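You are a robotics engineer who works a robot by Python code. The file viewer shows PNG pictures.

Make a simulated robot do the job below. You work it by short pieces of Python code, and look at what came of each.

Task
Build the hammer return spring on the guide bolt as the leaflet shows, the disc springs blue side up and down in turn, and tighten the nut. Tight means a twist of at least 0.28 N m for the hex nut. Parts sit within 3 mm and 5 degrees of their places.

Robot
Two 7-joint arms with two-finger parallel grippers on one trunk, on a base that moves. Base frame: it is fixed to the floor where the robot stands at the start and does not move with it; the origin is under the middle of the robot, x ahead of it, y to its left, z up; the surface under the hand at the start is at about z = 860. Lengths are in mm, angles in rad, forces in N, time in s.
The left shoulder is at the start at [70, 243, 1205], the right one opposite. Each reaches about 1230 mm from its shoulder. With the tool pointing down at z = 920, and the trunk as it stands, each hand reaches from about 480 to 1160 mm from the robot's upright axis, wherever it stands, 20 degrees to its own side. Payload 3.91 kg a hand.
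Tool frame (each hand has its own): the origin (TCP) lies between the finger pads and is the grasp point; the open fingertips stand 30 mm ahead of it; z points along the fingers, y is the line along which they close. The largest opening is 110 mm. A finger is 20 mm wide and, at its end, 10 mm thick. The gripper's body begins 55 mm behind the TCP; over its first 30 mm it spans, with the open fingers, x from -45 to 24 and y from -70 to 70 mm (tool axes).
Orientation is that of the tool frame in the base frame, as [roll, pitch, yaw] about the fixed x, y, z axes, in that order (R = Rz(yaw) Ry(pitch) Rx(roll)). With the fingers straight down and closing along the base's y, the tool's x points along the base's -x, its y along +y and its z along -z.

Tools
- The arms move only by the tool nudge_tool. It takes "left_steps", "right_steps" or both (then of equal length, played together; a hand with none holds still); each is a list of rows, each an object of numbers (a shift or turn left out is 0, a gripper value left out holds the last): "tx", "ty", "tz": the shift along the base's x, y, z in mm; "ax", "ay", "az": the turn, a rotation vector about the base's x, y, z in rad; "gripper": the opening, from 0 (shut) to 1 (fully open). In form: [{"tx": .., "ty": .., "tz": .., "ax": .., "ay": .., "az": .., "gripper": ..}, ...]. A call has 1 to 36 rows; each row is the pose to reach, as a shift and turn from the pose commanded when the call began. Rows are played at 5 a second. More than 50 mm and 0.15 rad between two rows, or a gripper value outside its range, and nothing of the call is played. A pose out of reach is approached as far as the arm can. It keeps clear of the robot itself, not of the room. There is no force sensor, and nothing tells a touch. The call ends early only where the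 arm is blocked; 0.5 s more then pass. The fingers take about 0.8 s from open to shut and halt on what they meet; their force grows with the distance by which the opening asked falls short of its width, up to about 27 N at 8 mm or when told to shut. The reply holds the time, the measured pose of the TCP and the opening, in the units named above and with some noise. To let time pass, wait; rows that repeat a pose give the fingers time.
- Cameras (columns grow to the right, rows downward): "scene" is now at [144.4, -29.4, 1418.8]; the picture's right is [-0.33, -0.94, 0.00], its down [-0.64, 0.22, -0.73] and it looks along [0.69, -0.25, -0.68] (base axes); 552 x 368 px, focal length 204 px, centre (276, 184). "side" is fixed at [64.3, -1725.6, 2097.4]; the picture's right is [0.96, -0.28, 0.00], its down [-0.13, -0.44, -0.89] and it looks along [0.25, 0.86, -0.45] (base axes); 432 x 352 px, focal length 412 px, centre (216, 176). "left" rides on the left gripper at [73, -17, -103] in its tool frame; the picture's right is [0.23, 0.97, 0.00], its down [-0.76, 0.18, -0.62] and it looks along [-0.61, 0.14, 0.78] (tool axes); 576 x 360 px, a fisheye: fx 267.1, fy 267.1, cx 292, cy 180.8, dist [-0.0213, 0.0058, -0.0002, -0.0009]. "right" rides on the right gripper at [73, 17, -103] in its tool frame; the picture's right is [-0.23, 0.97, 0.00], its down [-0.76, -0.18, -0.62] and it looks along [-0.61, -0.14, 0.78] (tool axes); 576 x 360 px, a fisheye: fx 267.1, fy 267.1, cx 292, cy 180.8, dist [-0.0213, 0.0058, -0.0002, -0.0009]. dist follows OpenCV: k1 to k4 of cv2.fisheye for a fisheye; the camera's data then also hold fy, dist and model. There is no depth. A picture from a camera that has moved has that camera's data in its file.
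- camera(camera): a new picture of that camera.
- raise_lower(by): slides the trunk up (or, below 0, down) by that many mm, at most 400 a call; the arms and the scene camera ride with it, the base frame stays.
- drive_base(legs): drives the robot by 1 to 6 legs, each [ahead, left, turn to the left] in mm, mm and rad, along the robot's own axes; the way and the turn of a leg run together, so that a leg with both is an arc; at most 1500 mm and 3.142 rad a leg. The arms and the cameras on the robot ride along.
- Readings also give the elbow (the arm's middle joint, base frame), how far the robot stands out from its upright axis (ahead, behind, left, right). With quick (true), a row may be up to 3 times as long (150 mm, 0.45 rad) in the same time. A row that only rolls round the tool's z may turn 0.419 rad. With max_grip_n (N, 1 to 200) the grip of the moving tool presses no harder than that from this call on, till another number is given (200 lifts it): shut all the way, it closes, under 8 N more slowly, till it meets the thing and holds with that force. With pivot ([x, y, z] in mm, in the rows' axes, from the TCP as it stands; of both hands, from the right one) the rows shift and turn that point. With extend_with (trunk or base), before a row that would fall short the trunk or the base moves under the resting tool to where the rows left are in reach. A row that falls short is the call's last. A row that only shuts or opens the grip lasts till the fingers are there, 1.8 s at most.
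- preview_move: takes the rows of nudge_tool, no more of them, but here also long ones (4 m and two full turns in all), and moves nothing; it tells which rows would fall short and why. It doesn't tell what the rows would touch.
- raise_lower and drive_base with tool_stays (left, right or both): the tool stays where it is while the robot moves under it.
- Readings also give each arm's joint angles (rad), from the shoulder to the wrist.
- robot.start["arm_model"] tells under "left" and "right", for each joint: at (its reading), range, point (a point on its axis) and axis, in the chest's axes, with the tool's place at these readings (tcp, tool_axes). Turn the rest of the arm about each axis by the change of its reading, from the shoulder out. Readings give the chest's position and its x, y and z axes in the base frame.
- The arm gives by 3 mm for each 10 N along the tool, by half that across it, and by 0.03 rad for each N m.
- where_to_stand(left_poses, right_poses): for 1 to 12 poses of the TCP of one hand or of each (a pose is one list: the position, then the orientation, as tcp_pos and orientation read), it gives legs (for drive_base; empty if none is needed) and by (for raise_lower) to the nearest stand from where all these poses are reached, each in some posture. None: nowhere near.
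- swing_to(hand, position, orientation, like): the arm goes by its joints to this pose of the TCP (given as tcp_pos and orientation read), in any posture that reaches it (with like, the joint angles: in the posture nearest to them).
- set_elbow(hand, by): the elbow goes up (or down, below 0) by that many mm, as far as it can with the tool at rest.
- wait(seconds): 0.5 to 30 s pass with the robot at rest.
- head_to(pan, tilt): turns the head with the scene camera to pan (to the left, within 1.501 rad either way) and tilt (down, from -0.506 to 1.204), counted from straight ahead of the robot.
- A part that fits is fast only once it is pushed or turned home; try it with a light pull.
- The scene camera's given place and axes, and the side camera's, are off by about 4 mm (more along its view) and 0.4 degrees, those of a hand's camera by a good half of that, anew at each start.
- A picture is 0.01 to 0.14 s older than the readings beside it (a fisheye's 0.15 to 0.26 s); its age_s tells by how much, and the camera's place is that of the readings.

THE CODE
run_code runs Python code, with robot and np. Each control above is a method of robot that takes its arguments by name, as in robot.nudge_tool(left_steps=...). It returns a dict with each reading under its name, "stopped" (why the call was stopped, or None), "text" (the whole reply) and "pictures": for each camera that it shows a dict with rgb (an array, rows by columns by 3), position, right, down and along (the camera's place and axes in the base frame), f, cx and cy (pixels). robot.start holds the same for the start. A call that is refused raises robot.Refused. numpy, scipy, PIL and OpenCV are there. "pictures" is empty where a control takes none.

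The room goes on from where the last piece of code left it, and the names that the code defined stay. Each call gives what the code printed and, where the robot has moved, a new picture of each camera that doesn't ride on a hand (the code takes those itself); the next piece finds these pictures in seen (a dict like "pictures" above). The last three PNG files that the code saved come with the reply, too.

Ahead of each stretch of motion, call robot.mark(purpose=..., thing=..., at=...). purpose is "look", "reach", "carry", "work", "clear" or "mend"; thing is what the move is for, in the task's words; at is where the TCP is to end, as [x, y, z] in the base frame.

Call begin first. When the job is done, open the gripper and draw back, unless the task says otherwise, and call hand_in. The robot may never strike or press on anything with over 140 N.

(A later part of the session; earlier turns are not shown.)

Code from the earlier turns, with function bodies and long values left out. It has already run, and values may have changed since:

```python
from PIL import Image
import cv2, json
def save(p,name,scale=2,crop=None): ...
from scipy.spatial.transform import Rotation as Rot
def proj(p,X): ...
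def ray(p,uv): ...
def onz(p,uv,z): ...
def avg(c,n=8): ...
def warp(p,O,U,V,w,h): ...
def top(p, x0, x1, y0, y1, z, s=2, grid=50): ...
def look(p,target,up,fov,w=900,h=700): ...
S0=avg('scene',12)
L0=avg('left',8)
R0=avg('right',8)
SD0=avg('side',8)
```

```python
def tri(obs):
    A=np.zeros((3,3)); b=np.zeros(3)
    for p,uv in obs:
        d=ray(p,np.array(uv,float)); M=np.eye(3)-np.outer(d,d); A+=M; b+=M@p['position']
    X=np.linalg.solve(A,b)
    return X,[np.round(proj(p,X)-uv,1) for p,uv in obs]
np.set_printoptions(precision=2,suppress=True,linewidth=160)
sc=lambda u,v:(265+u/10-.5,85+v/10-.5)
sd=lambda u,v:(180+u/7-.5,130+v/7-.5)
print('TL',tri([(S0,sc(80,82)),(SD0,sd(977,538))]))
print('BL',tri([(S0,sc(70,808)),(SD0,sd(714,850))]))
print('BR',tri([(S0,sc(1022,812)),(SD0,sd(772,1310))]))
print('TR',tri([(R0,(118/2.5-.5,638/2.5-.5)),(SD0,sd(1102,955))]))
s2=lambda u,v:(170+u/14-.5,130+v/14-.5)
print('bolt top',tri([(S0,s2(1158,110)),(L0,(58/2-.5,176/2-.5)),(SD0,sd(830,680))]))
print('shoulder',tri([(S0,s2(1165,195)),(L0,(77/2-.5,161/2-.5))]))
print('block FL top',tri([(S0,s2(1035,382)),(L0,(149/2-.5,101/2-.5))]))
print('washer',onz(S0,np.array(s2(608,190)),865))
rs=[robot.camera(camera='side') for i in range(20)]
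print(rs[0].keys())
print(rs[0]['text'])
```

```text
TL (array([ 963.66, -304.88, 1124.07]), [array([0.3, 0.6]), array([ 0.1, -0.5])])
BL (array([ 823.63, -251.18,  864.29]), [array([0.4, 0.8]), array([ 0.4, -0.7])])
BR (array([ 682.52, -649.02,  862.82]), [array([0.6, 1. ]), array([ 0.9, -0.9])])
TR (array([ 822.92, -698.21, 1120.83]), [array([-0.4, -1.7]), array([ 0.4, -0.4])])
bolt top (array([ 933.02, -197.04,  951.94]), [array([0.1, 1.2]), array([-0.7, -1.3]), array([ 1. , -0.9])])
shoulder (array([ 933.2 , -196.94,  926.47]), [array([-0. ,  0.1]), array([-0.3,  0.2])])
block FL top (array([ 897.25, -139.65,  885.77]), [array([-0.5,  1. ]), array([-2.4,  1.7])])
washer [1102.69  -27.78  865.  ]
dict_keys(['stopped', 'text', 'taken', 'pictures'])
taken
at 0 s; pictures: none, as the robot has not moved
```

```python
from scipy.optimize import least_squares
from scipy.ndimage import map_coordinates, gaussian_filter
from scipy.spatial.transform import Slerp
def orth(M):
    U,_,Vt=np.linalg.svd(M); return U@Vt
def Rrpy(o): return Rot.from_euler('xyz',o).as_matrix()
def camR(p): return np.stack([p['right'],p['down'],p['along']],1)
CT={'left':np.array([73.,-17,-103]),'right':np.array([73.,17,-103])}
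for h in ['left','right']:
    ps=[robot.camera(camera=h)['pictures'][h] for i in range(12)]
    print(h,np.std([p['position'] for p in ps],0),np.std([p['along'] for p in ps],0)*1000)
    Rt=Rrpy(robot.start[h+'_orientation']); t=np.array(robot.start[h+'_tcp_pos'])
    np.set_printoptions(precision=4)
    print(Rt.T@(np.mean([p['position'] for p in ps],0)-t)); print(Rt.T@np.mean([camR(p) for p in ps],0))
np.set_printoptions(precision=2)
def Rdown(phi_deg):
    a=np.radians(phi_deg); x=np.array([np.cos(a),np.sin(a),0]); z=np.array([0,0,-1.]); return np.stack([x,np.cross(z,x),z],1)
def pose6(p,R): return [float(v) for v in list(p)+list(Rot.from_matrix(R).as_euler('xyz'))]
Lp=[[1098,-28,891],[1042,3,895],[909,41,891],[778,-153,891],[533,-192,891],[933,-197,915],[933,-197,1010]]
print(robot.where_to_stand(left_poses=[pose6(p,Rdown(175)) for p in Lp])['text'])
Rp=[[615,-282,891],[711,-357,891],[598,-455,891],[480,-550,891],[889,138,891],[933,-197,915],[933,-197,1010]]
print(robot.where_to_stand(right_poses=[pose6(p,Rdown(180)) for p in Rp])['text'])
def row(dp,dr=(0,0,0),g=None):
    r=dict(tx=float(dp[0]),ty=float(dp[1]),tz=float(dp[2]),ax=float(dr[0]),ay=float(dr[1]),az=float(dr[2]))
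    if g is not None: r['gripper']=float(g)
    return r
t=np.array(robot.start['left_tcp_pos'])
print(robot.preview_move(left_steps=[row(np.array(p)-t) for p in Lp])['text'])
t=np.array(robot.start['right_tcp_pos'])
print(robot.preview_move(right_steps=[row(np.array(p)-t) for p in Rp])['text'])
```

```text
left [0. 0. 0.] [0. 0. 0.]
[  72.6122  -17.7969 -101.538 ]
[[ 0.2267 -0.761  -0.608 ]
 [ 0.9739  0.1766  0.1423]
 [-0.0009 -0.6243  0.7812]]
right [0. 0. 0.] [0. 0. 0.]
[  72.6121   16.4972 -101.0648]
[[-0.2259 -0.7616 -0.6074]
 [ 0.9741 -0.1766 -0.1407]
 [-0.0001 -0.6236  0.7818]]
legs: [[225.0, 0.0, 0.0]]
by: 0.0
legs: [[75.0, 0.0, 0.0]]
by: 0.0
left hand would fall short: row 1 (row 1: the arm is stretched; short by 36.0 mm and 0.0 rad; another posture of the arm reaches the last pose; with extend_with the robot looks for a place from which the rows are in reach)
right hand would fall short: row 5 (row 5: the arm would meet the other arm; short by 19.0 mm and 0.0 rad; another posture of the arm reaches the last pose; with extend_with the robot looks for a place from which the rows are in reach)
at 0 s; pictures: scene, side
```

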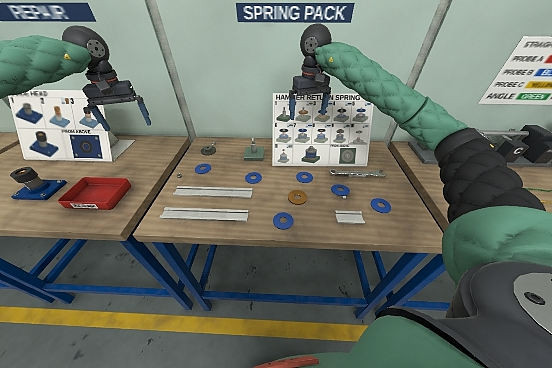

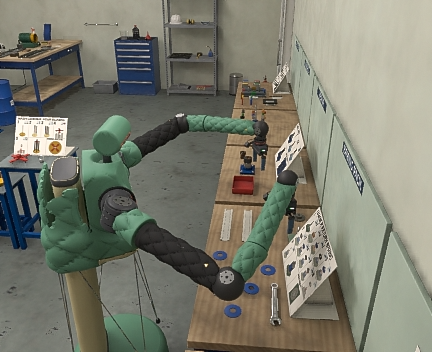

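```python
ST={}
def upd(r):
    for k,v in r.items():
        if k not in('pictures','text'): ST[k]=v
    return r
def cur(h): return np.array(ST[h+'_tcp_pos'],float),Rrpy(ST[h+'_orientation'])
def show(r=None):
    if r is not None and r.get('stopped'): print('STOPPED',r['stopped'])
    for h in['left','right']:
        p,R=cur(h)
        print(h,p,'z',np.round(R[:,2],3).tolist(),'phi %.1f'%np.degrees(np.arctan2(R[1,0],R[0,0])),'gap',ST[h+'_finger_gap'],'q',ST[h+'_joint angles'],'elb',ST[h+'_elbow'])
    print('t',ST['time'],'chest',ST['chest position'])
def dense(p0,R0,wps,blend=25):
    # wps: list of (p,R); polyline with rounded corners; returns dense samples and 'cost' coordinate
    Ps=[np.array(p0,float)]+[np.array(w[0],float) for w in wps]; Rs=[R0]+[w[1] for w in wps]
    L=[max(np.linalg.norm(Ps[i+1]-Ps[i]),300*Rot.from_matrix(Rs[i+1]@Rs[i].T).magnitude(),1e-3) for i in range(len(wps))]
    s=np.r_[0,np.cumsum(L)]; n=max(int(s[-1])+1,20); ss=np.linspace(0,s[-1],n)
    Pp=np.stack([np.interp(ss,s,[p[k] for p in Ps]) for k in range(3)],1)
    Q=Slerp(s,Rot.from_matrix(Rs))(np.clip(ss,0,s[-1])).as_quat()
    for i in range(1,n):
        if Q[i]@Q[i-1]<0: Q[i]*=-1
    if len(wps)>1 and blend>0:
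        w=int(min(blend,n//2-1))
        def sm(A):
            B=np.r_[2*A[0]-A[w:0:-1],A,2*A[-1]-A[-2:-w-2:-1]]
            k=np.ones(2*w+1)/(2*w+1)
            return np.stack([np.convolve(B[:,j],k,'valid') for j in range(A.shape[1])],1)
        Pp=sm(Pp); Q=sm(Q)
    Q/=np.linalg.norm(Q,axis=1,keepdims=True)
    return ss,Pp,Q
def prof(n):
    k=min(3,max(1,n//3))
    v=np.array([min(1,(i+1)/(k+1),(n-i)/(k+1.5)) for i in range(n)]); return np.cumsum(v)/v.sum()
def nrows(L,v):
    n=2
    while np.max(np.diff(np.r_[0,prof(n)]))*L>v: n+=1
    return n
GR={'left':1.0,'right':1.0}
def plan(left=None,right=None,gl=None,gr=None,v=38,blend=25,n=None,gspan=(0,0.7)):
    D={}
    for h,w in(('left',left),('right',right)):
        if w is not None: D[h]=dense(*cur(h),w,blend)
    if n is None: n=max(nrows(d[0][-1],v) for d in D.values())
    u=prof(n); out={}
    for h,(ss,Pp,Q) in D.items():
        p0,R0=cur(h); g=gl if h=='left' else gr; rows=[]
        for i,x in enumerate(u):
            p=np.array([np.interp(x*ss[-1],ss,Pp[:,k]) for k in range(3)]); q=np.array([np.interp(x*ss[-1],ss,Q[:,k]) for k in range(4)])
            dr=Rot.from_matrix(Rot.from_quat(q).as_matrix()@R0.T).as_rotvec()
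            gg=None
            if g is not None:
                a=np.clip(((i+1)/n-gspan[0])/(gspan[1]-gspan[0]),0,1); gg=GR[h]+(g-GR[h])*a
            rows.append(row(p-p0,dr,gg))
        out[h+'_steps']=rows
    return out
def play(pl,**kw):
    r=upd(robot.nudge_tool(**pl,**kw))
    for h in['left','right']:
        for x in pl.get(h+'_steps',[]):
            if 'gripper' in x: GR[h]=x['gripper']
    if r['stopped'] or 'short' in r['text'] or 'block' in r['text']: print(r['text'])
    return r
def prev(pl):
    print(len(list(pl.values())[0]),'rows:',robot.preview_move(**pl)['text'])
robot.mark(purpose='reach',thing='orange ring and the other spring parts',at=[843,-366,1134])
r=upd(robot.drive_base(legs=[[80,0,0]])); print(r['text'])
pl=plan(left=[([909,41,965],Rdown(180))],right=[([615,-282,965],Rdown(180))],gl=0.8,gr=0.85)
prev(pl)
```

```text
time: 2.1
left_tcp_pos: [958.8, 222.8, 1133.7]
left_orientation: [3.14, -0.005, -3.141]
left_finger_gap: 110.0
left_joint angles: [1.745, 0.702, -1.59, 1.522, -1.449, 1.665, -2.316]
left_elbow: [579.5, 561.4, 1281.4]
right_tcp_pos: [843.4, -366.1, 1130.2]
right_orientation: [3.14, -0.004, 3.141]
right_finger_gap: 110.1
right_joint angles: [1.251, 0.932, -0.894, 1.808, -1.674, 2.012, -2.354]
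right_elbow: [485.5, -658.2, 1118.8]
trunk travel left (down, up): [-650.0, 290.0]
robot x, y, heading: [77.4, -1.1, 0.0]
stands out: [938.0, 270.0, 647.0, 759.0]
chest position: [93.2, -2.1, 1204.4]
chest axes: [[0.9999, 0.0, -0.0111], [0.0, 1.0, 0.001], [0.0111, -0.001, 0.9999]]
head pan, tilt: [-0.339, 0.738]
12 rows: every row is in reach
at 2 s; pictures: scene, side
```

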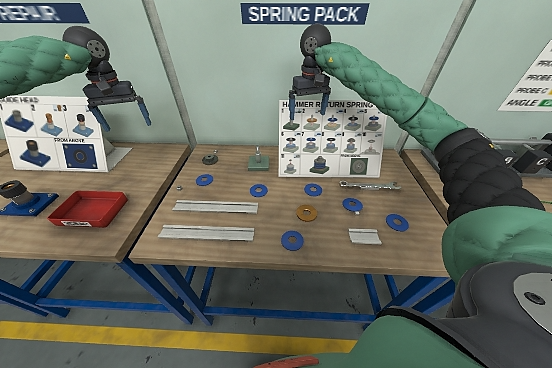

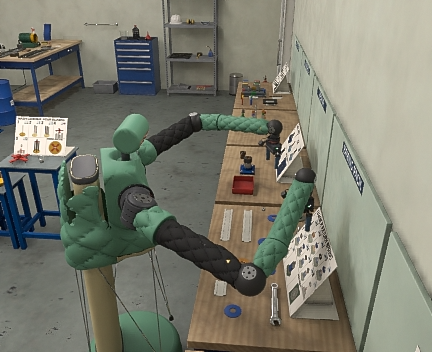

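```python
S1=avg('scene',10); L1=avg('left',6); R1=avg('right',6)
for h,p in(('left',L1),('right',R1)):
    t,Rt=cur(h); print(Rt.T@(p['position']-t)); print(np.round(Rt.T@camR(p),4).tolist())
save(S1,'a.png',10,(272,92,395,182))
Image.fromarray(top(L1,820,1200,-300,250,860,2.5)).save('b.png')
save(S1,'c.png',9,(190,135,345,215))
```

```text
[  74.92  -17.29 -101.85]
[[0.2253, -0.7599, -0.6098], [0.9743, 0.1759, 0.1409], [0.0003, -0.6258, 0.78]]
[  71.53   17.52 -104.49]
[[-0.2274, -0.7624, -0.6058], [0.9737, -0.178, -0.1415], [-0.0001, -0.6221, 0.7829]]
at 2 s; pictures: a.png, b.png, c.png
```

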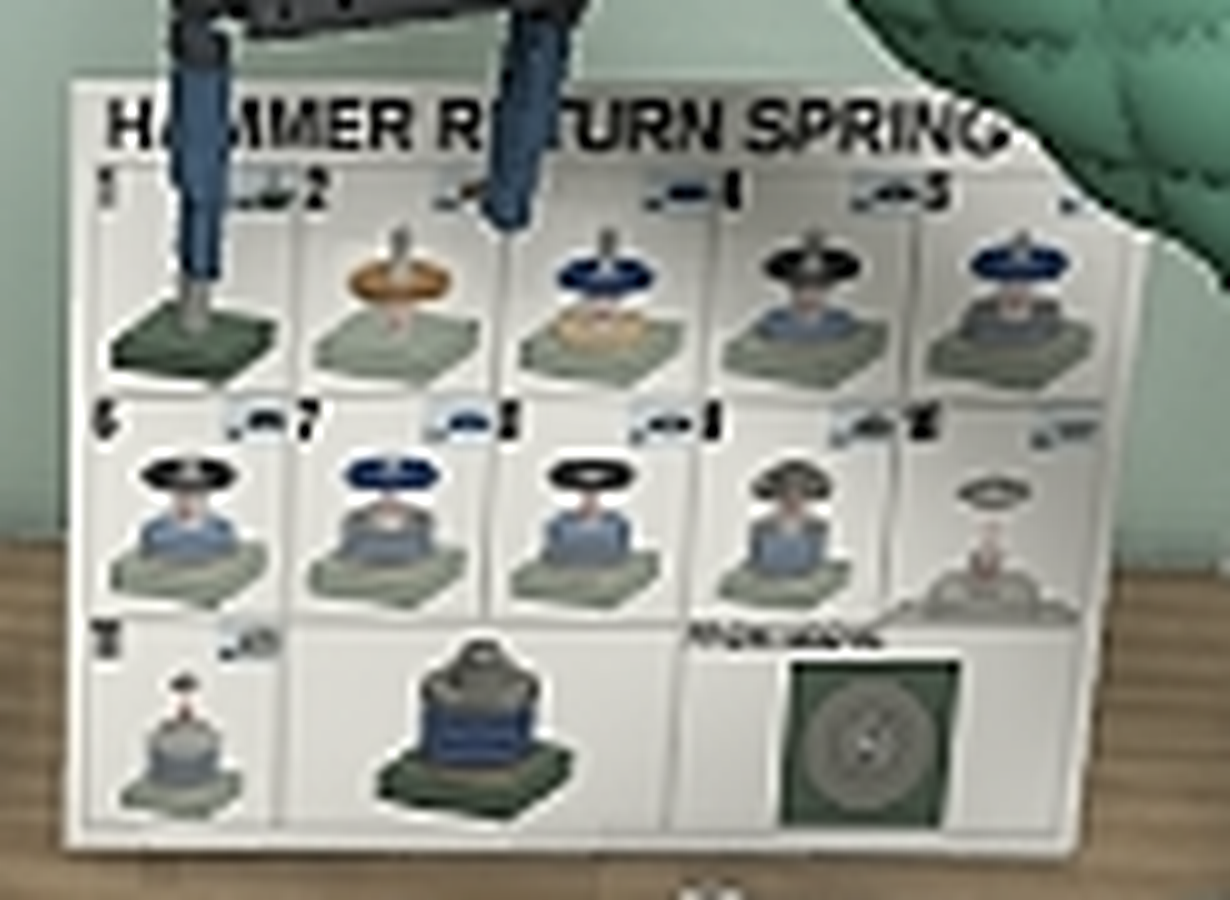

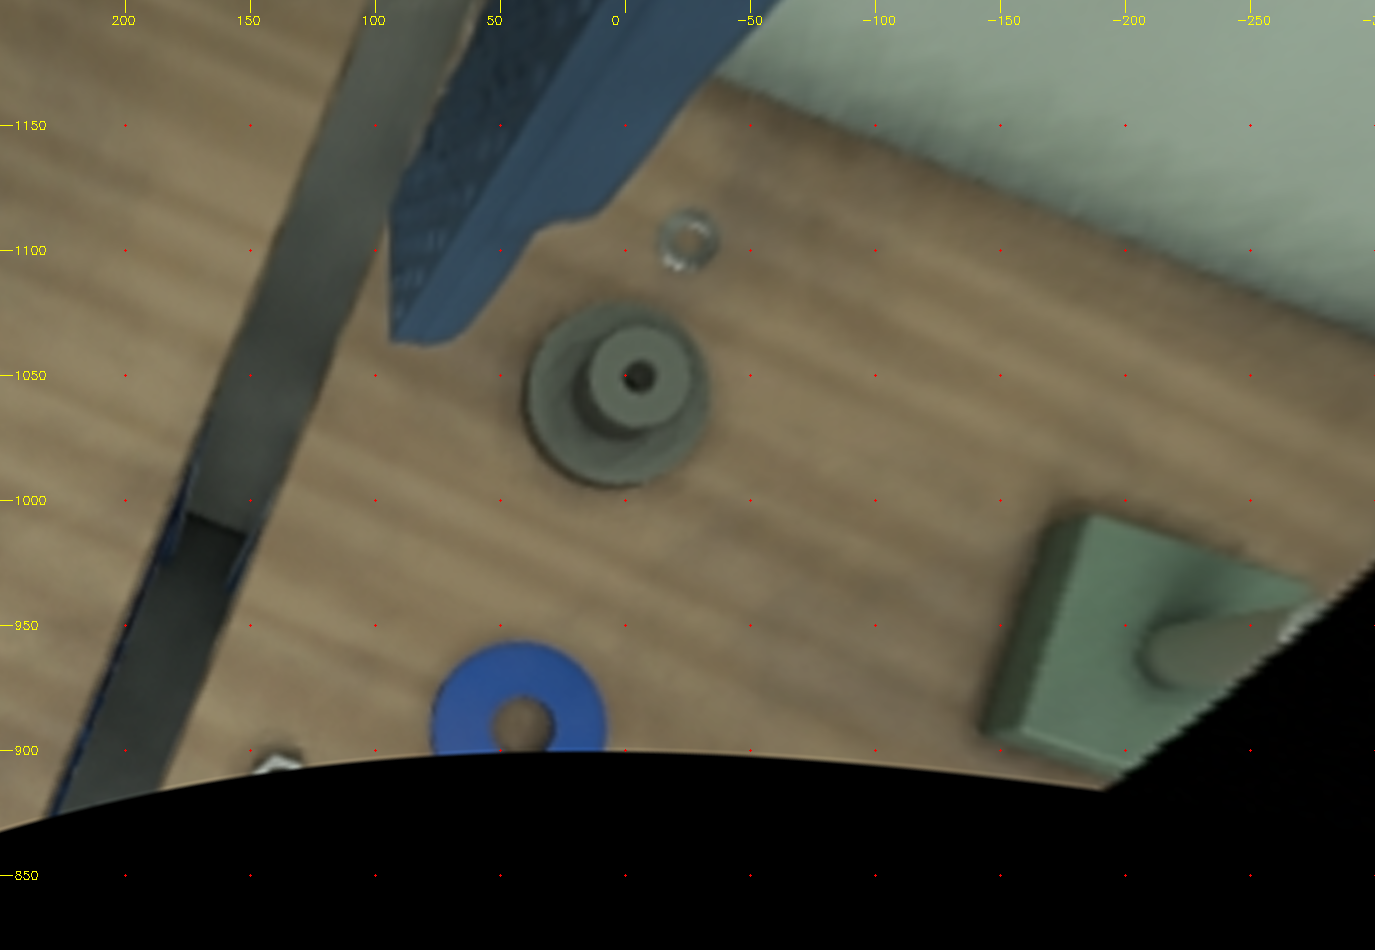

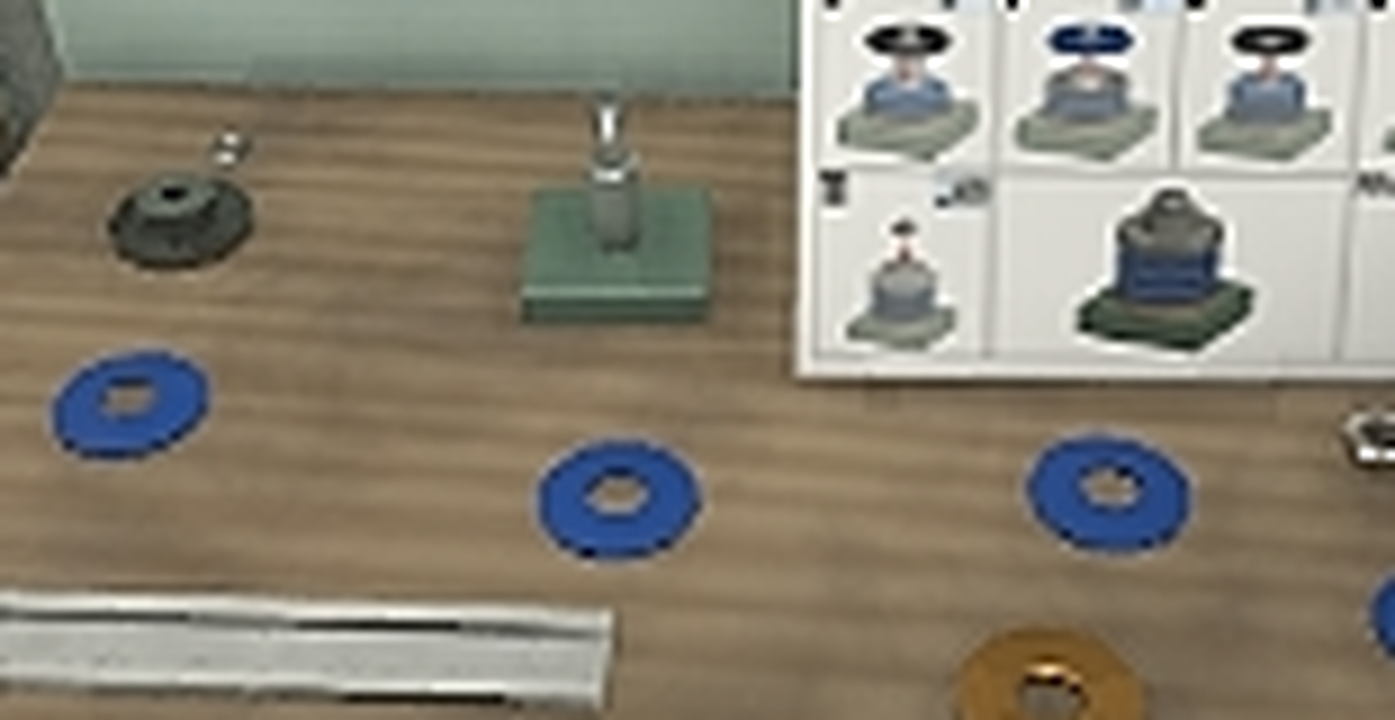

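```python
def camnom(h,a=np.arctan2(17,73),t=np.radians(38.6)):
    s=1 if h=='left' else -1
    al=np.array([-np.sin(t)*np.cos(a),s*np.sin(t)*np.sin(a),np.cos(t)]); ri=np.array([s*np.sin(a),np.cos(a),0]); return np.stack([ri,np.cross(al,ri),al],1)
CR={h:camnom(h) for h in CT}
print(np.round(CR['left'],4),np.round(CR['right'],4))
LOG={'left':[],'right':[]}
def tool_of(h,p):
    R=orth(camR(p))@CR[h].T; return p['position']-R@CT[h],R
def rd(h): return np.array(ST[h+'_tcp_pos'],float),Rrpy(ST[h+'_orientation'])
CUR={}
def refresh():
    for h in CT:
        p=robot.camera(camera=h)['pictures'][h]; CUR[h]=tool_of(h,p)
        t,Rt=rd(h); LOG[h].append((Rt.T@(p['position']-t),Rt.T@camR(p)))
def cur(h): return CUR[h][0].copy(),CUR[h][1].copy()
def play(pl,**kw):
    r=upd(robot.nudge_tool(**pl,**kw))
    for h in['left','right']:
        for x in pl.get(h+'_steps',[]):
            if 'gripper' in x: GR[h]=x['gripper']
    if r['stopped'] or 'short' in r['text'] or 'block' in r['text']: print(r['text'])
    refresh()
    return r
refresh()
print(tool_of('left',L0)[0],tool_of('right',R0)[0]); show()
pl=plan(left=[([909,41,965],Rdown(180))],right=[([615,-282,965],Rdown(180))],gl=0.8,gr=0.85)
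robot.mark(purpose='reach',thing='orange ring (right hand), first disc spring (left hand)',at=[615,-282,965])
r=play(pl); show(r); print(r['text'])
L2=avg('left',6); R2=avg('right',6)
save(L2,'a.png',2.4); save(R2,'b.png',2.4)
```

```text
[[ 0.23 -0.76 -0.61]
 [ 0.97  0.18  0.14]
 [ 0.   -0.62  0.78]] [[-0.23 -0.76 -0.61]
 [ 0.97 -0.18 -0.14]
 [ 0.   -0.62  0.78]]
[ 876.72  221.8  1134.68] [ 763.66 -366.81 1132.23]
left [ 957.16  222.43 1132.75] z [-0.003, 0.002, -1.0] phi 179.9 gap 110.0 q [1.745, 0.702, -1.59, 1.522, -1.449, 1.665, -2.316] elb [579.5, 561.4, 1281.4]
right [ 844.64 -365.57 1131.52] z [-0.006, 0.002, -1.0] phi 179.9 gap 110.1 q [1.251, 0.932, -0.894, 1.808, -1.674, 2.012, -2.354] elb [485.5, -658.2, 1118.8]
t 2.1 chest [93.2, -2.1, 1204.4]
left [909.11  41.12 967.52] z [0.001, 0.003, -1.0] phi 180.0 gap 87.9 q [1.571, 0.504, -1.651, 1.609, -1.585, 1.487, -2.037] elb [641.3, 472.9, 1210.5]
right [ 613.6  -282.77  966.21] z [0.003, -0.006, -1.0] phi -180.0 gap 94.0 q [1.187, 1.169, -1.257, 2.384, -1.717, 1.651, -1.958] elb [380.5, -727.7, 1127.8]
t 5.8 chest [91.2, -1.5, 1209.6]
time: 5.8
left_tcp_pos: [908.2, 41.6, 969.3]
left_orientation: [3.137, 0.003, 3.14]
left_finger_gap: 87.9
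left_joint angles: [1.571, 0.504, -1.651, 1.609, -1.585, 1.487, -2.037]
left_elbow: [641.3, 472.9, 1210.5]
right_tcp_pos: [612.0, -281.7, 967.2]
right_orientation: [-3.135, 0.002, -3.14]
right_finger_gap: 94.0
right_joint angles: [1.187, 1.169, -1.257, 2.384, -1.717, 1.651, -1.958]
right_elbow: [380.5, -727.7, 1127.8]
left joints allow a turn about the tool's z of: [0.873, -5.061]
right joints allow a turn about the tool's z of: [4.887, -1.047]
trunk travel left (down, up): [-650.0, 290.0]
robot x, y, heading: [77.2, -1.1, 0.0]
stands out: [886.0, 270.0, 553.0, 812.0]
chest position: [91.2, -1.5, 1209.6]
chest axes: [[1.0, -0.0001, -0.0092], [0.0001, 1.0, 0.002], [0.0092, -0.002, 1.0]]
head pan, tilt: [-0.339, 0.738]
at 6 s; pictures: scene, side, a.png, b.png
```

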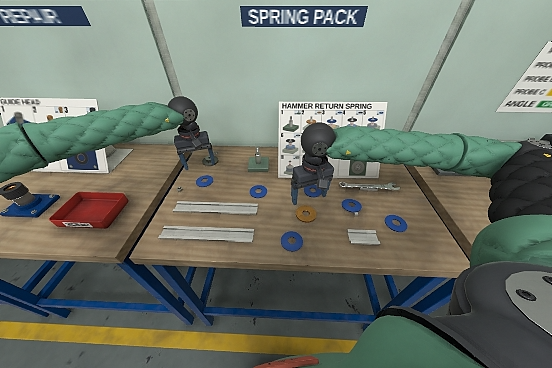

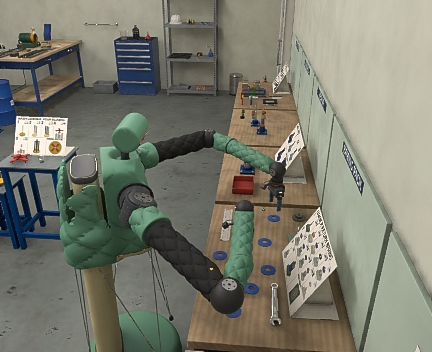

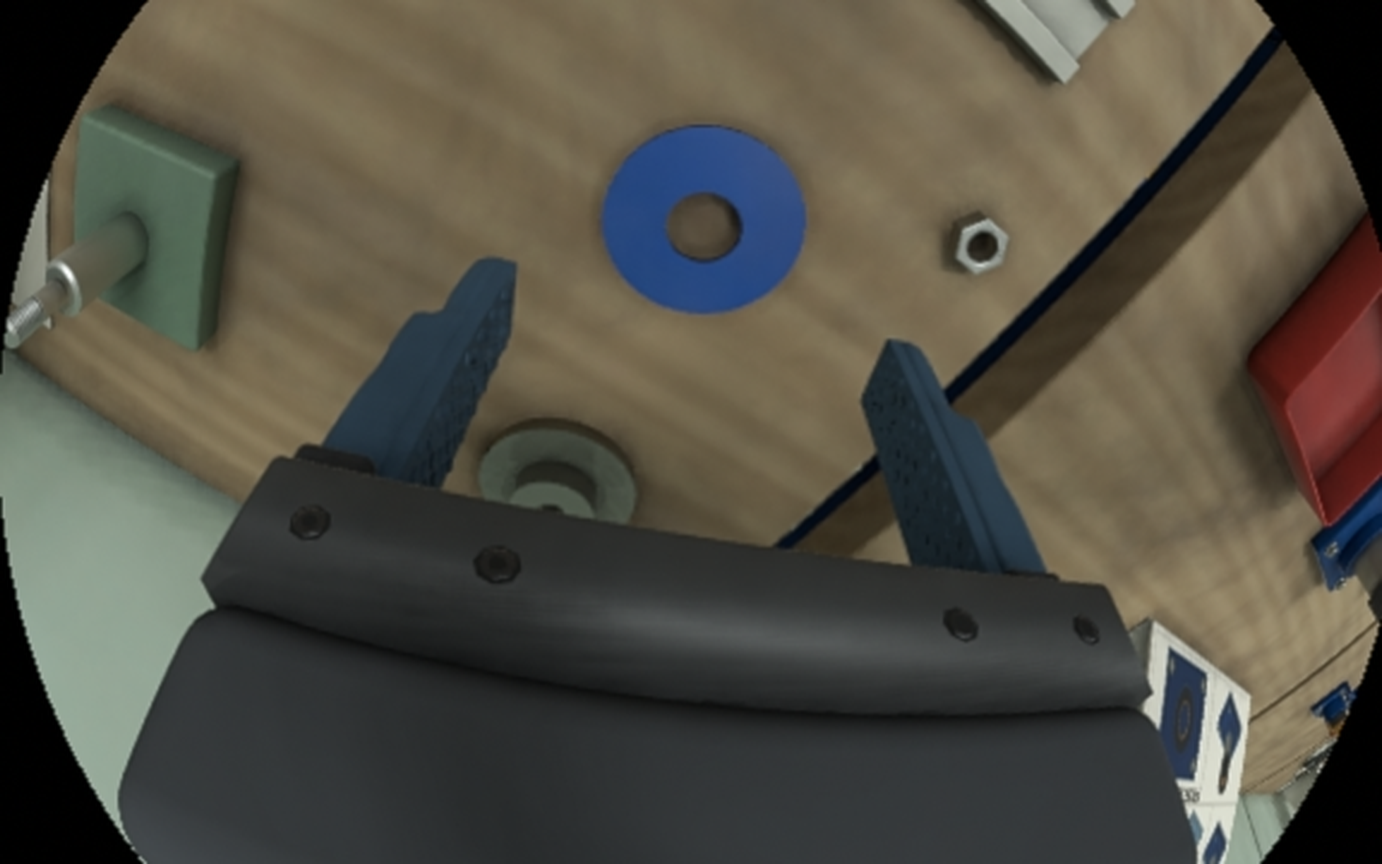

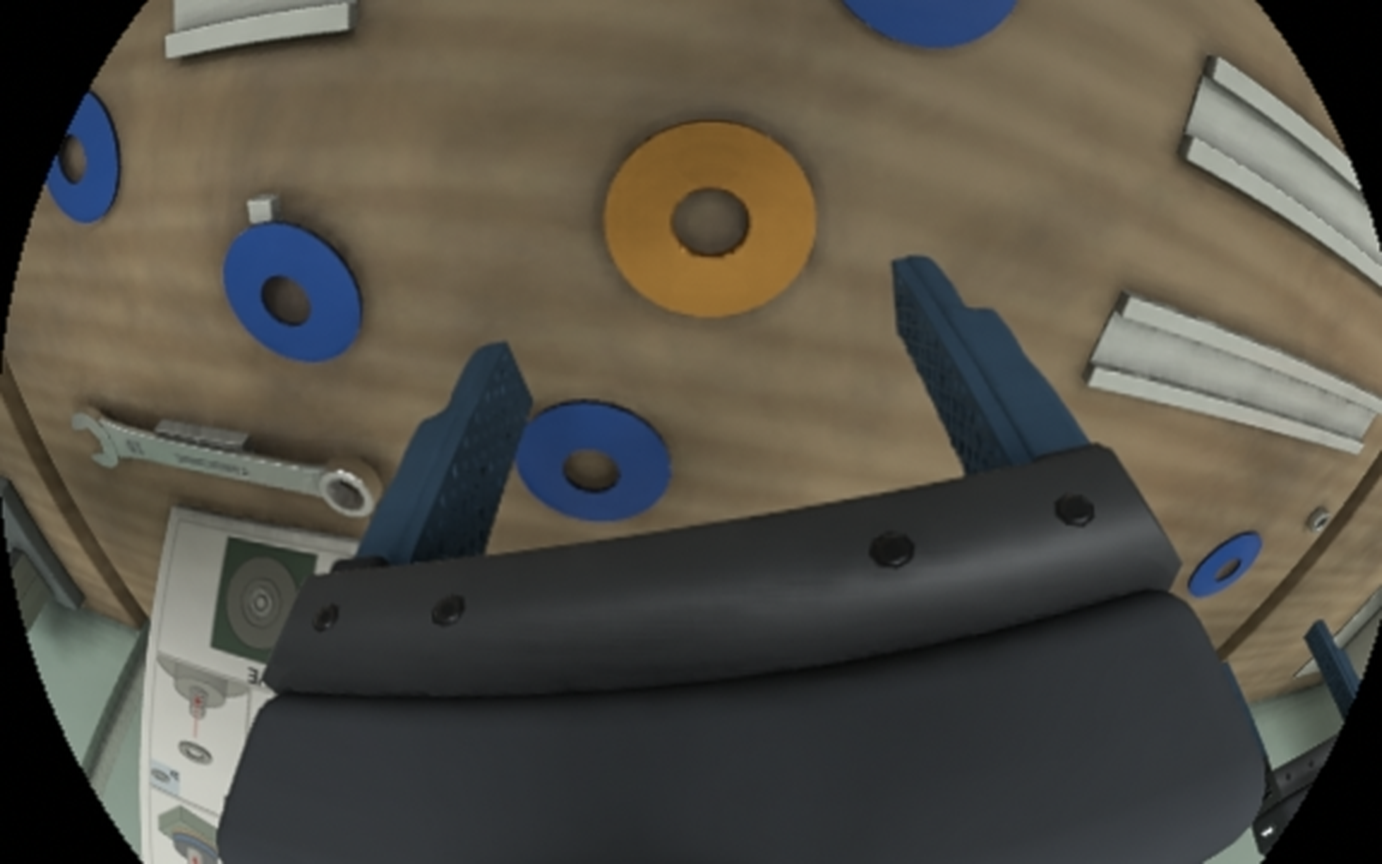

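```python
def toolcam(h,p,cal=None):
    q=dict(p); q['position']=CT[h].copy(); R=CR[h]
    if cal is not None:
        q['position']=CT[h]+cal[:3]; R=Rot.from_rotvec(cal[3:6]).as_matrix()@R
    q['right'],q['down'],q['along']=R[:,0],R[:,1],R[:,2]; return q
def zoom(p,c,half,s,pts=None,curves=None,gain=1.0):
    x0,y0=int(round(c[0]-half)),int(round(c[1]-half))
    im=Image.fromarray(np.clip(p['rgb']*gain,0,255).astype(np.uint8)).crop((x0,y0,x0+2*half,y0+2*half)).resize((2*half*s,2*half*s),Image.BICUBIC)
    a=np.array(im)
    T=lambda uv:((np.asarray(uv)-[x0,y0]+.5)*s-.5)
    for uv in (pts if pts is not None else []):
        u,v=T(uv); cv2.drawMarker(a,(int(round(u)),int(round(v))),(255,0,0),cv2.MARKER_CROSS,7,1)
    for cvv in (curves or []):
        for u,v in T(cvv): cv2.circle(a,(int(round(u)),int(round(v))),1,(255,0,0),-1)
    return a,(x0,y0)
rowsI=[]
for h,p,g in(('left',L2,87.9),('right',R2,94.0),('left',L1,110),('right',R1,110.1)):
    q=toolcam(h,p); ims=[]
    for sy in(-1,1):
        pts=proj(q,[[10,sy*g/2,30],[-10,sy*g/2,30],[10,sy*(g/2+10),30],[10,sy*g/2,0],[-10,sy*g/2,0]])
        a,o=zoom(p,pts[:3].mean(0)+[0,8],30,6,pts,gain=1.6); ims.append(a); print(h,g,sy,o,pts[:3].round(1).tolist())
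    rowsI.append(np.hstack(ims))
Image.fromarray(np.vstack([np.hstack(rowsI[:2]),np.hstack(rowsI[2:])])).save('a.png')
```

```text
left 87.9 -1 (181, 95) [[218.0, 108.1], [215.1, 138.9], [200.9, 105.5]]
left 87.9 1 (340, 128) [[368.8, 139.5], [357.0, 166.4], [383.4, 143.4]]
right 94.0 -1 (180, 129) [[210.7, 140.7], [222.7, 167.3], [196.2, 144.5]]
right 94.0 1 (348, 95) [[371.3, 107.3], [373.8, 138.0], [388.2, 104.7]]
left 110 -1 (163, 93) [[199.1, 105.2], [197.4, 135.9], [182.6, 102.8]]
left 110 1 (355, 132) [[384.9, 143.7], [372.5, 169.8], [398.7, 147.5]]
right 110.1 -1 (169, 132) [[199.0, 143.8], [211.4, 169.8], [185.2, 147.5]]
right 110.1 1 (361, 93) [[385.0, 105.2], [386.7, 135.8], [401.5, 102.8]]
at 6 s; pictures: a.png
```

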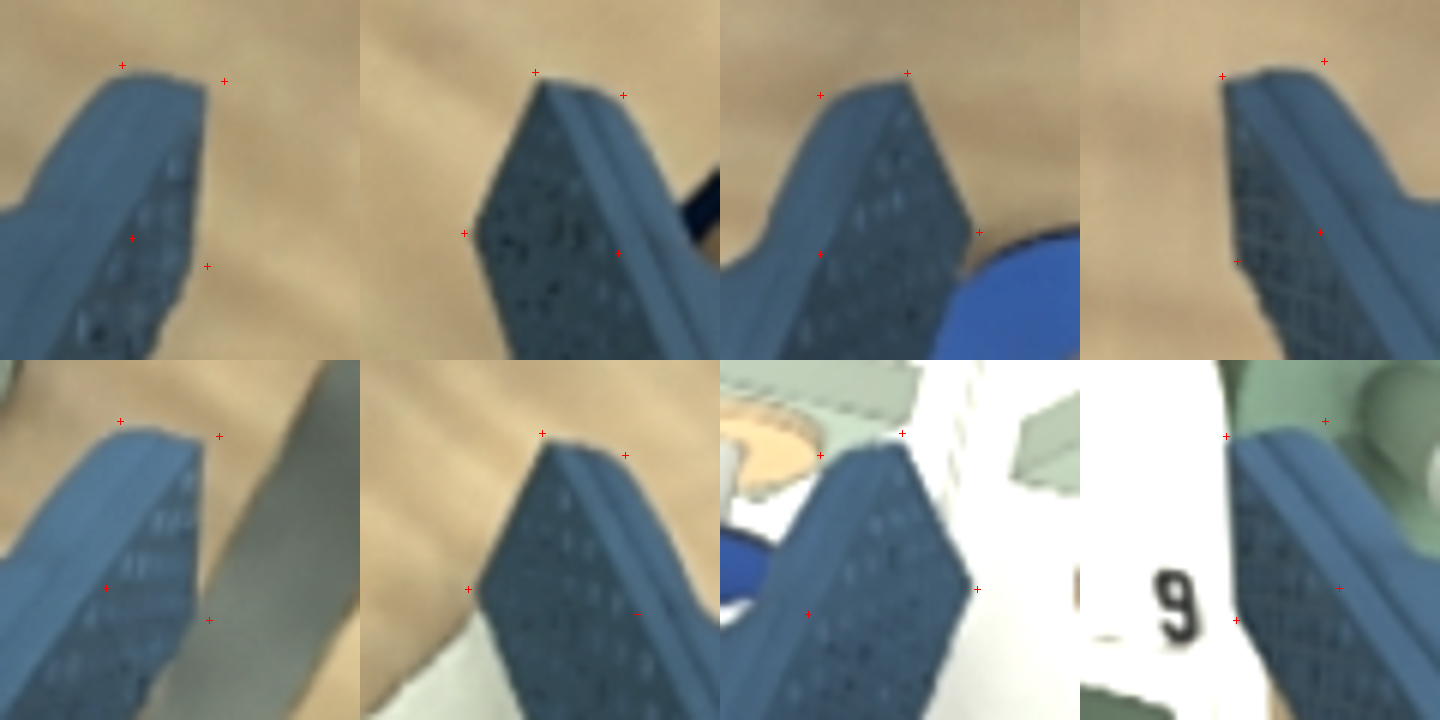

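```python
a,_=zoom(L2,(293,91),50,7,gain=1.4); b,_=zoom(R2,(296,91),50,7,gain=1.4); c,_=zoom(R2,(121,117),50,7,gain=1.4); d,_=zoom(R2,(247,190),50,7,gain=1.4)
Image.fromarray(np.vstack([np.hstack([a,b]),np.hstack([c,d])])).save('a.png')
Image.fromarray(look(L2,[933,-197,905],[0,0,1],0.55,1200,1100)).save('b.png')
Image.fromarray(look(R2,[590,-450,865],[0,0,1],0.55,1200,900)).save('c.png')
```

```text
at 6 s; pictures: a.png, b.png, c.png
```

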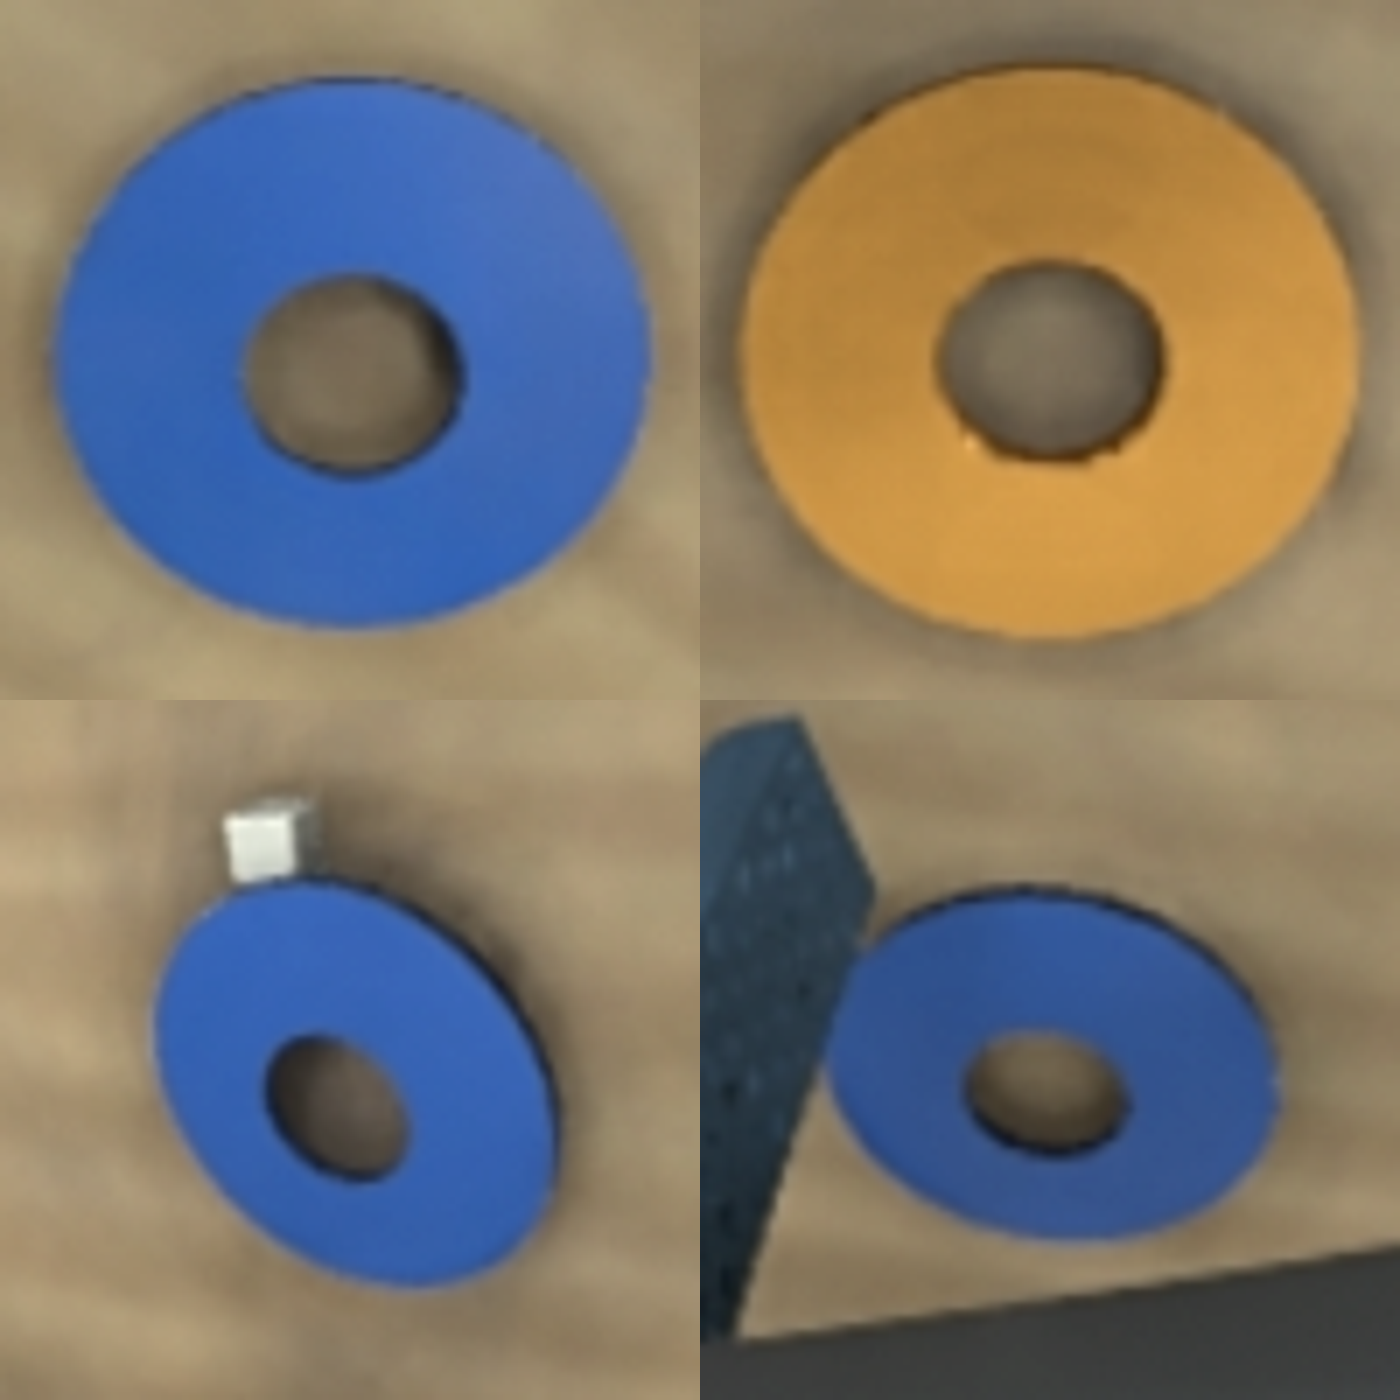

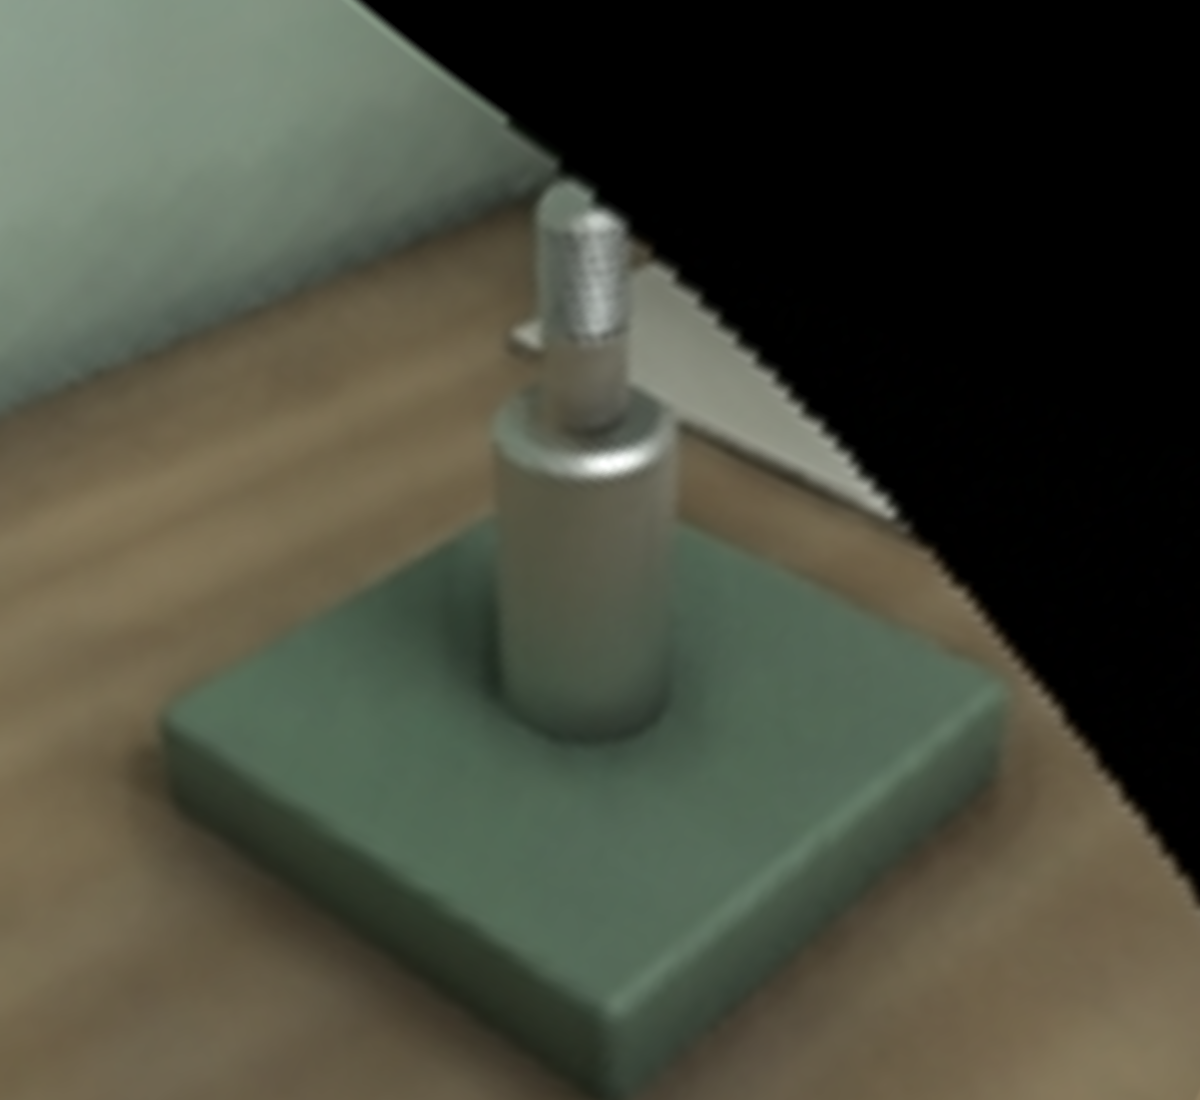

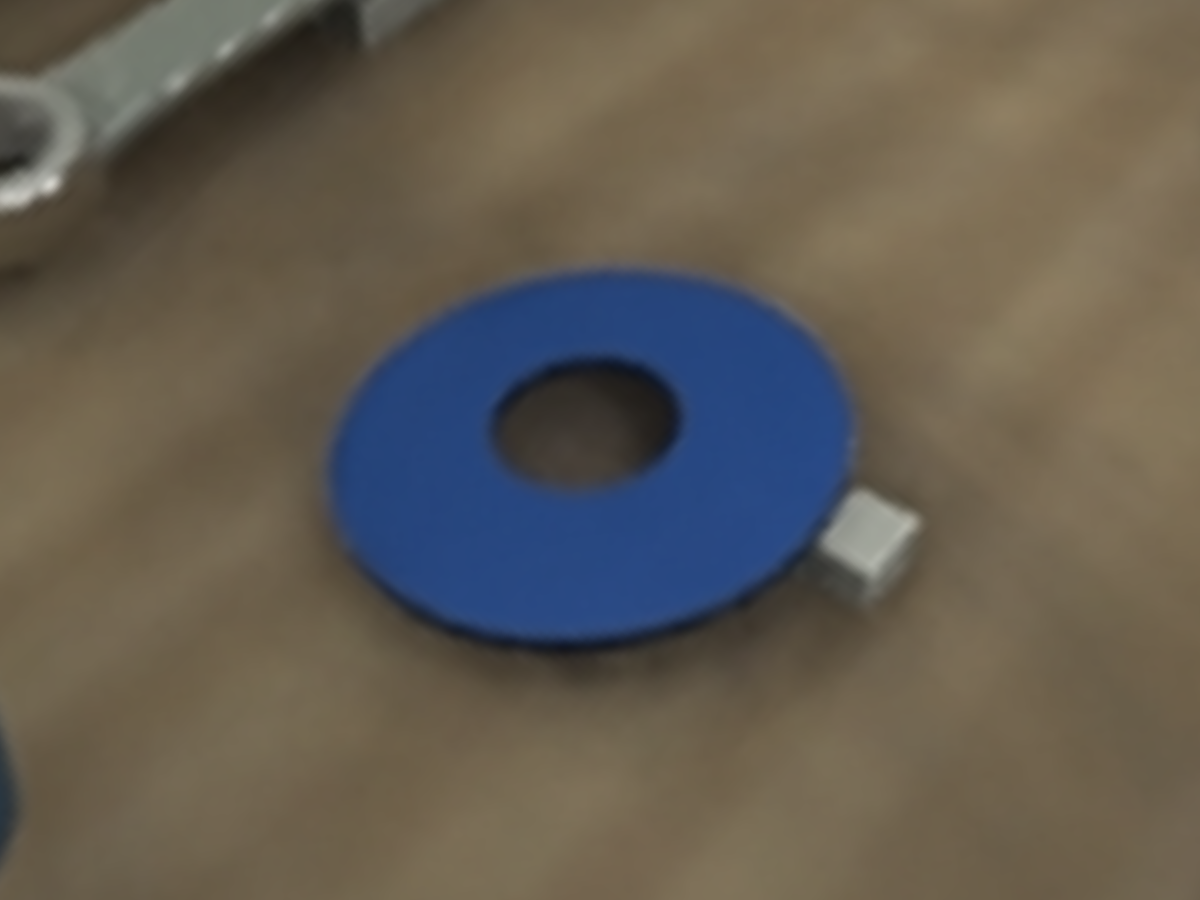

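```python
def circ(c,n,r,t):
    n=np.asarray(n,float); n=n/np.linalg.norm(n); a=np.cross(n,[0,1.,0]) if abs(n[1])<0.9 else np.cross(n,[1.,0,0]); a/=np.linalg.norm(a); b=np.cross(n,a)
    return np.asarray(c,float)+r*(np.cos(t)[:,None]*a+np.sin(t)[:,None]*b)
def chan(p,kind):
    I=p['rgb'].astype(float)
    if kind=='blue': return I[...,2]-0.72*I[...,0]
    if kind=='orange': return I[...,0]-1.38*I[...,2]
    if kind=='grey': return I.mean(2)
    if kind=='dark': return -I.mean(2)
    if kind=='red': return I[...,0]
    if kind=='finger': return (I[...,2]-I[...,0])
def edges_on(C,uv,nrm,sign,w=4,minc=20,mode='half'):
    s=np.arange(-w,w+.01,0.25); out=[];idx=[]
    for i,(q,n) in enumerate(zip(uv,nrm)):
        P_=q+s[:,None]*n
        if P_[:,0].min()<1 or P_[:,1].min()<1 or P_[:,0].max()>C.shape[1]-2 or P_[:,1].max()>C.shape[0]-2: continue
        if C.shape==(360,576) and np.hypot(P_[:,0]-292,P_[:,1]-180.8).max()>284: continue
        v=map_coordinates(C,[P_[:,1],P_[:,0]],order=1)*sign   # high on the minus side
        g=-(v[4:]-v[:-4]); j=int(np.argmax(g))+2
        if j<5 or j>len(s)-6: continue
        hi=v[max(j-10,0):j-4].mean(); lo=v[j+5:j+11].mean()
        if hi-lo<minc: continue
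        m=(hi+lo)/2; ks=[k for k in range(max(j-5,0),min(j+5,len(s)-1)) if v[k]>=m>v[k+1]]
        if not ks: continue
        k=min(ks,key=lambda k:abs(k-j)); x=s[k]+0.25*(v[k]-m)/(v[k]-v[k+1])
        out.append(q+x*n); idx.append(i)
    return np.array(out).reshape(-1,2),np.array(idx,int)
def cedges(p,c,n,r,kind,sign,w=4,N=72,minc=20,t=None,C=None):
    if t is None: t=np.linspace(0,2*np.pi,N,endpoint=False)
    uv=proj(p,circ(c,n,r,t)); tg=proj(p,circ(c,n,r,t+1e-3))-uv; nr=np.stack([tg[:,1],-tg[:,0]],1); nr/=np.linalg.norm(nr,axis=1,keepdims=True)
    o=proj(p,circ(c,n,r*1.01,t))-uv; nr*=np.sign((o*nr).sum(1))[:,None]
    return edges_on(chan(p,kind) if C is None else C,uv,nr,sign,w,minc)[0]
def cres(p,uv,c,n,r):
    # pixel-scale residual of edge points against a 3D circle
    if len(uv)==0: return np.zeros(0)
    n=np.asarray(n,float)/np.linalg.norm(n); d=ray(p,uv); t=((np.asarray(c)-p['position'])@n)/(d@n); X=p['position']+d*t[:,None]
    e=X-c; rr=np.linalg.norm(e,axis=1); e/=rr[:,None]; Y=c+e*r
    tg=np.cross(n,e); m=np.cross(d,tg); m/=np.linalg.norm(m,axis=1,keepdims=True); m*=np.sign((m*e).sum(1))[:,None]
    return ((X-Y)*m).sum(1)/t*p['f']
def nvec(a,b): return np.array([a,b,np.sqrt(max(1-a*a-b*b,1e-6))])
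def disc_edges(p,c,n,Ro,Ri,hc,kind,free_n=False):
    c=np.array(c,float); n=np.array(n,float)
    for w in(7,4,3.5):
        eo=cedges(p,c,n,Ro,kind,1,w); ei=cedges(p,c+n*hc,n,Ri,kind,-1,min(w,5),N=36)
        if len(eo)<10: return None
        f=lambda x:np.r_[cres(p,eo,x,n,Ro),cres(p,ei,x+n*hc,n,Ri),(x-c)*0.05]
        c=least_squares(f,c,loss='soft_l1',f_scale=0.3).x
    k=np.abs(cres(p,eo,c,n,Ro))<1.0; ki=np.abs(cres(p,ei,c+n*hc,n,Ri))<1.2
    return eo[k],ei[ki],c
up=np.array([0,0,1.])
DP={'D1':[909,41,864],'D2':[778,-153,864],'D3':[711,-357,864],'D4':[533,-192,864],'D5':[592,-450,869],'D6':[478,-549,864],'O':[615,-282,865]}
VIEWS={'L0':('left',L0),'L1':('left',L1),'L2':('left',L2),'R0':('right',R0),'R2':('right',R2)}
OB=[]
for v,names in dict(L0=['D1'],L1=['D1'],L2=['D1'],R0=['D1','D2','D3'],R2=['O','D3','D5','D6','D4','D1']).items():
    for nm in names:
        n=nvec(0.14,-0.05) if nm=='D5' else up
        e=disc_edges(VIEWS[v][1],DP[nm],n,36 if nm=='O' else 34.5,12.7,0 if nm=='O' else 2,'orange' if nm=='O' else 'blue')
        if e: OB.append((v,nm,e[0],e[1])); print(v,nm,len(e[0]),len(e[1]),e[2],cres(VIEWS[v][1],e[0],e[2],n,36 if nm=='O' else 34.5).std(),cres(VIEWS[v][1],e[1],e[2]+n*(0 if nm=='O' else 2),n,12.7).mean())
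```

```text
L0 D1 72 36 [908.25  43.11 863.71] 0.12147218295142831 -0.14404249176062428
L1 D1 40 23 [908.26  44.14 864.58] 0.11302356463666068 -0.07424650529903758
L2 D1 72 36 [908.32  41.95 864.28] 0.16276908490246722 -0.11490697843627655
R0 D1 72 36 [911.21  42.35 858.53] 0.1258309178008761 -0.250944221737891
R0 D2 72 36 [ 777.3  -153.98  861.15] 0.11643276774968349 -0.127938440507932
R0 D3 51 36 [ 711.08 -356.63  862.45] 0.12532668202900113 -0.13746624747879588
R2 O 72 31 [ 613.25 -280.35  862.63] 0.2996002258377041 -0.509936035478749
R2 D3 72 36 [ 709.52 -354.86  862.05] 0.24311770909372113 -0.23193711985909207
R2 D5 61 36 [ 591.24 -448.11  869.43] 0.3862478568188743 -0.17734267973393816
R2 D6 32 10 [ 478.76 -541.92  866.44] 0.13643039061960577 -0.059743311555832214
code12:59: RuntimeWarning: Mean of empty slice.
  if e: OB.append((v,nm,e[0],e[1])); print(v,nm,len(e[0]),len(e[1]),e[2],cres(VIEWS[v][1],e[0],e[2],n,36 if nm=='O' else 34.5).std(),cres(VIEWS[v][1],e[1],e[2]+n*(0 if nm=='O' else 2),n,12.7).mean())
numpy/_core/_methods.py:144: RuntimeWarning: invalid value encountered in scalar divide
  ret = ret.dtype.type(ret / rcount)
R2 D4 22 0 [ 530.84 -192.43  860.83] 0.11191559421326458 nan
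R2 D1 72 36 [911.33  42.76 859.01] 0.15825904178267694 -0.2538341734908951
at 6 s; pictures: none, as the robot has not moved
```

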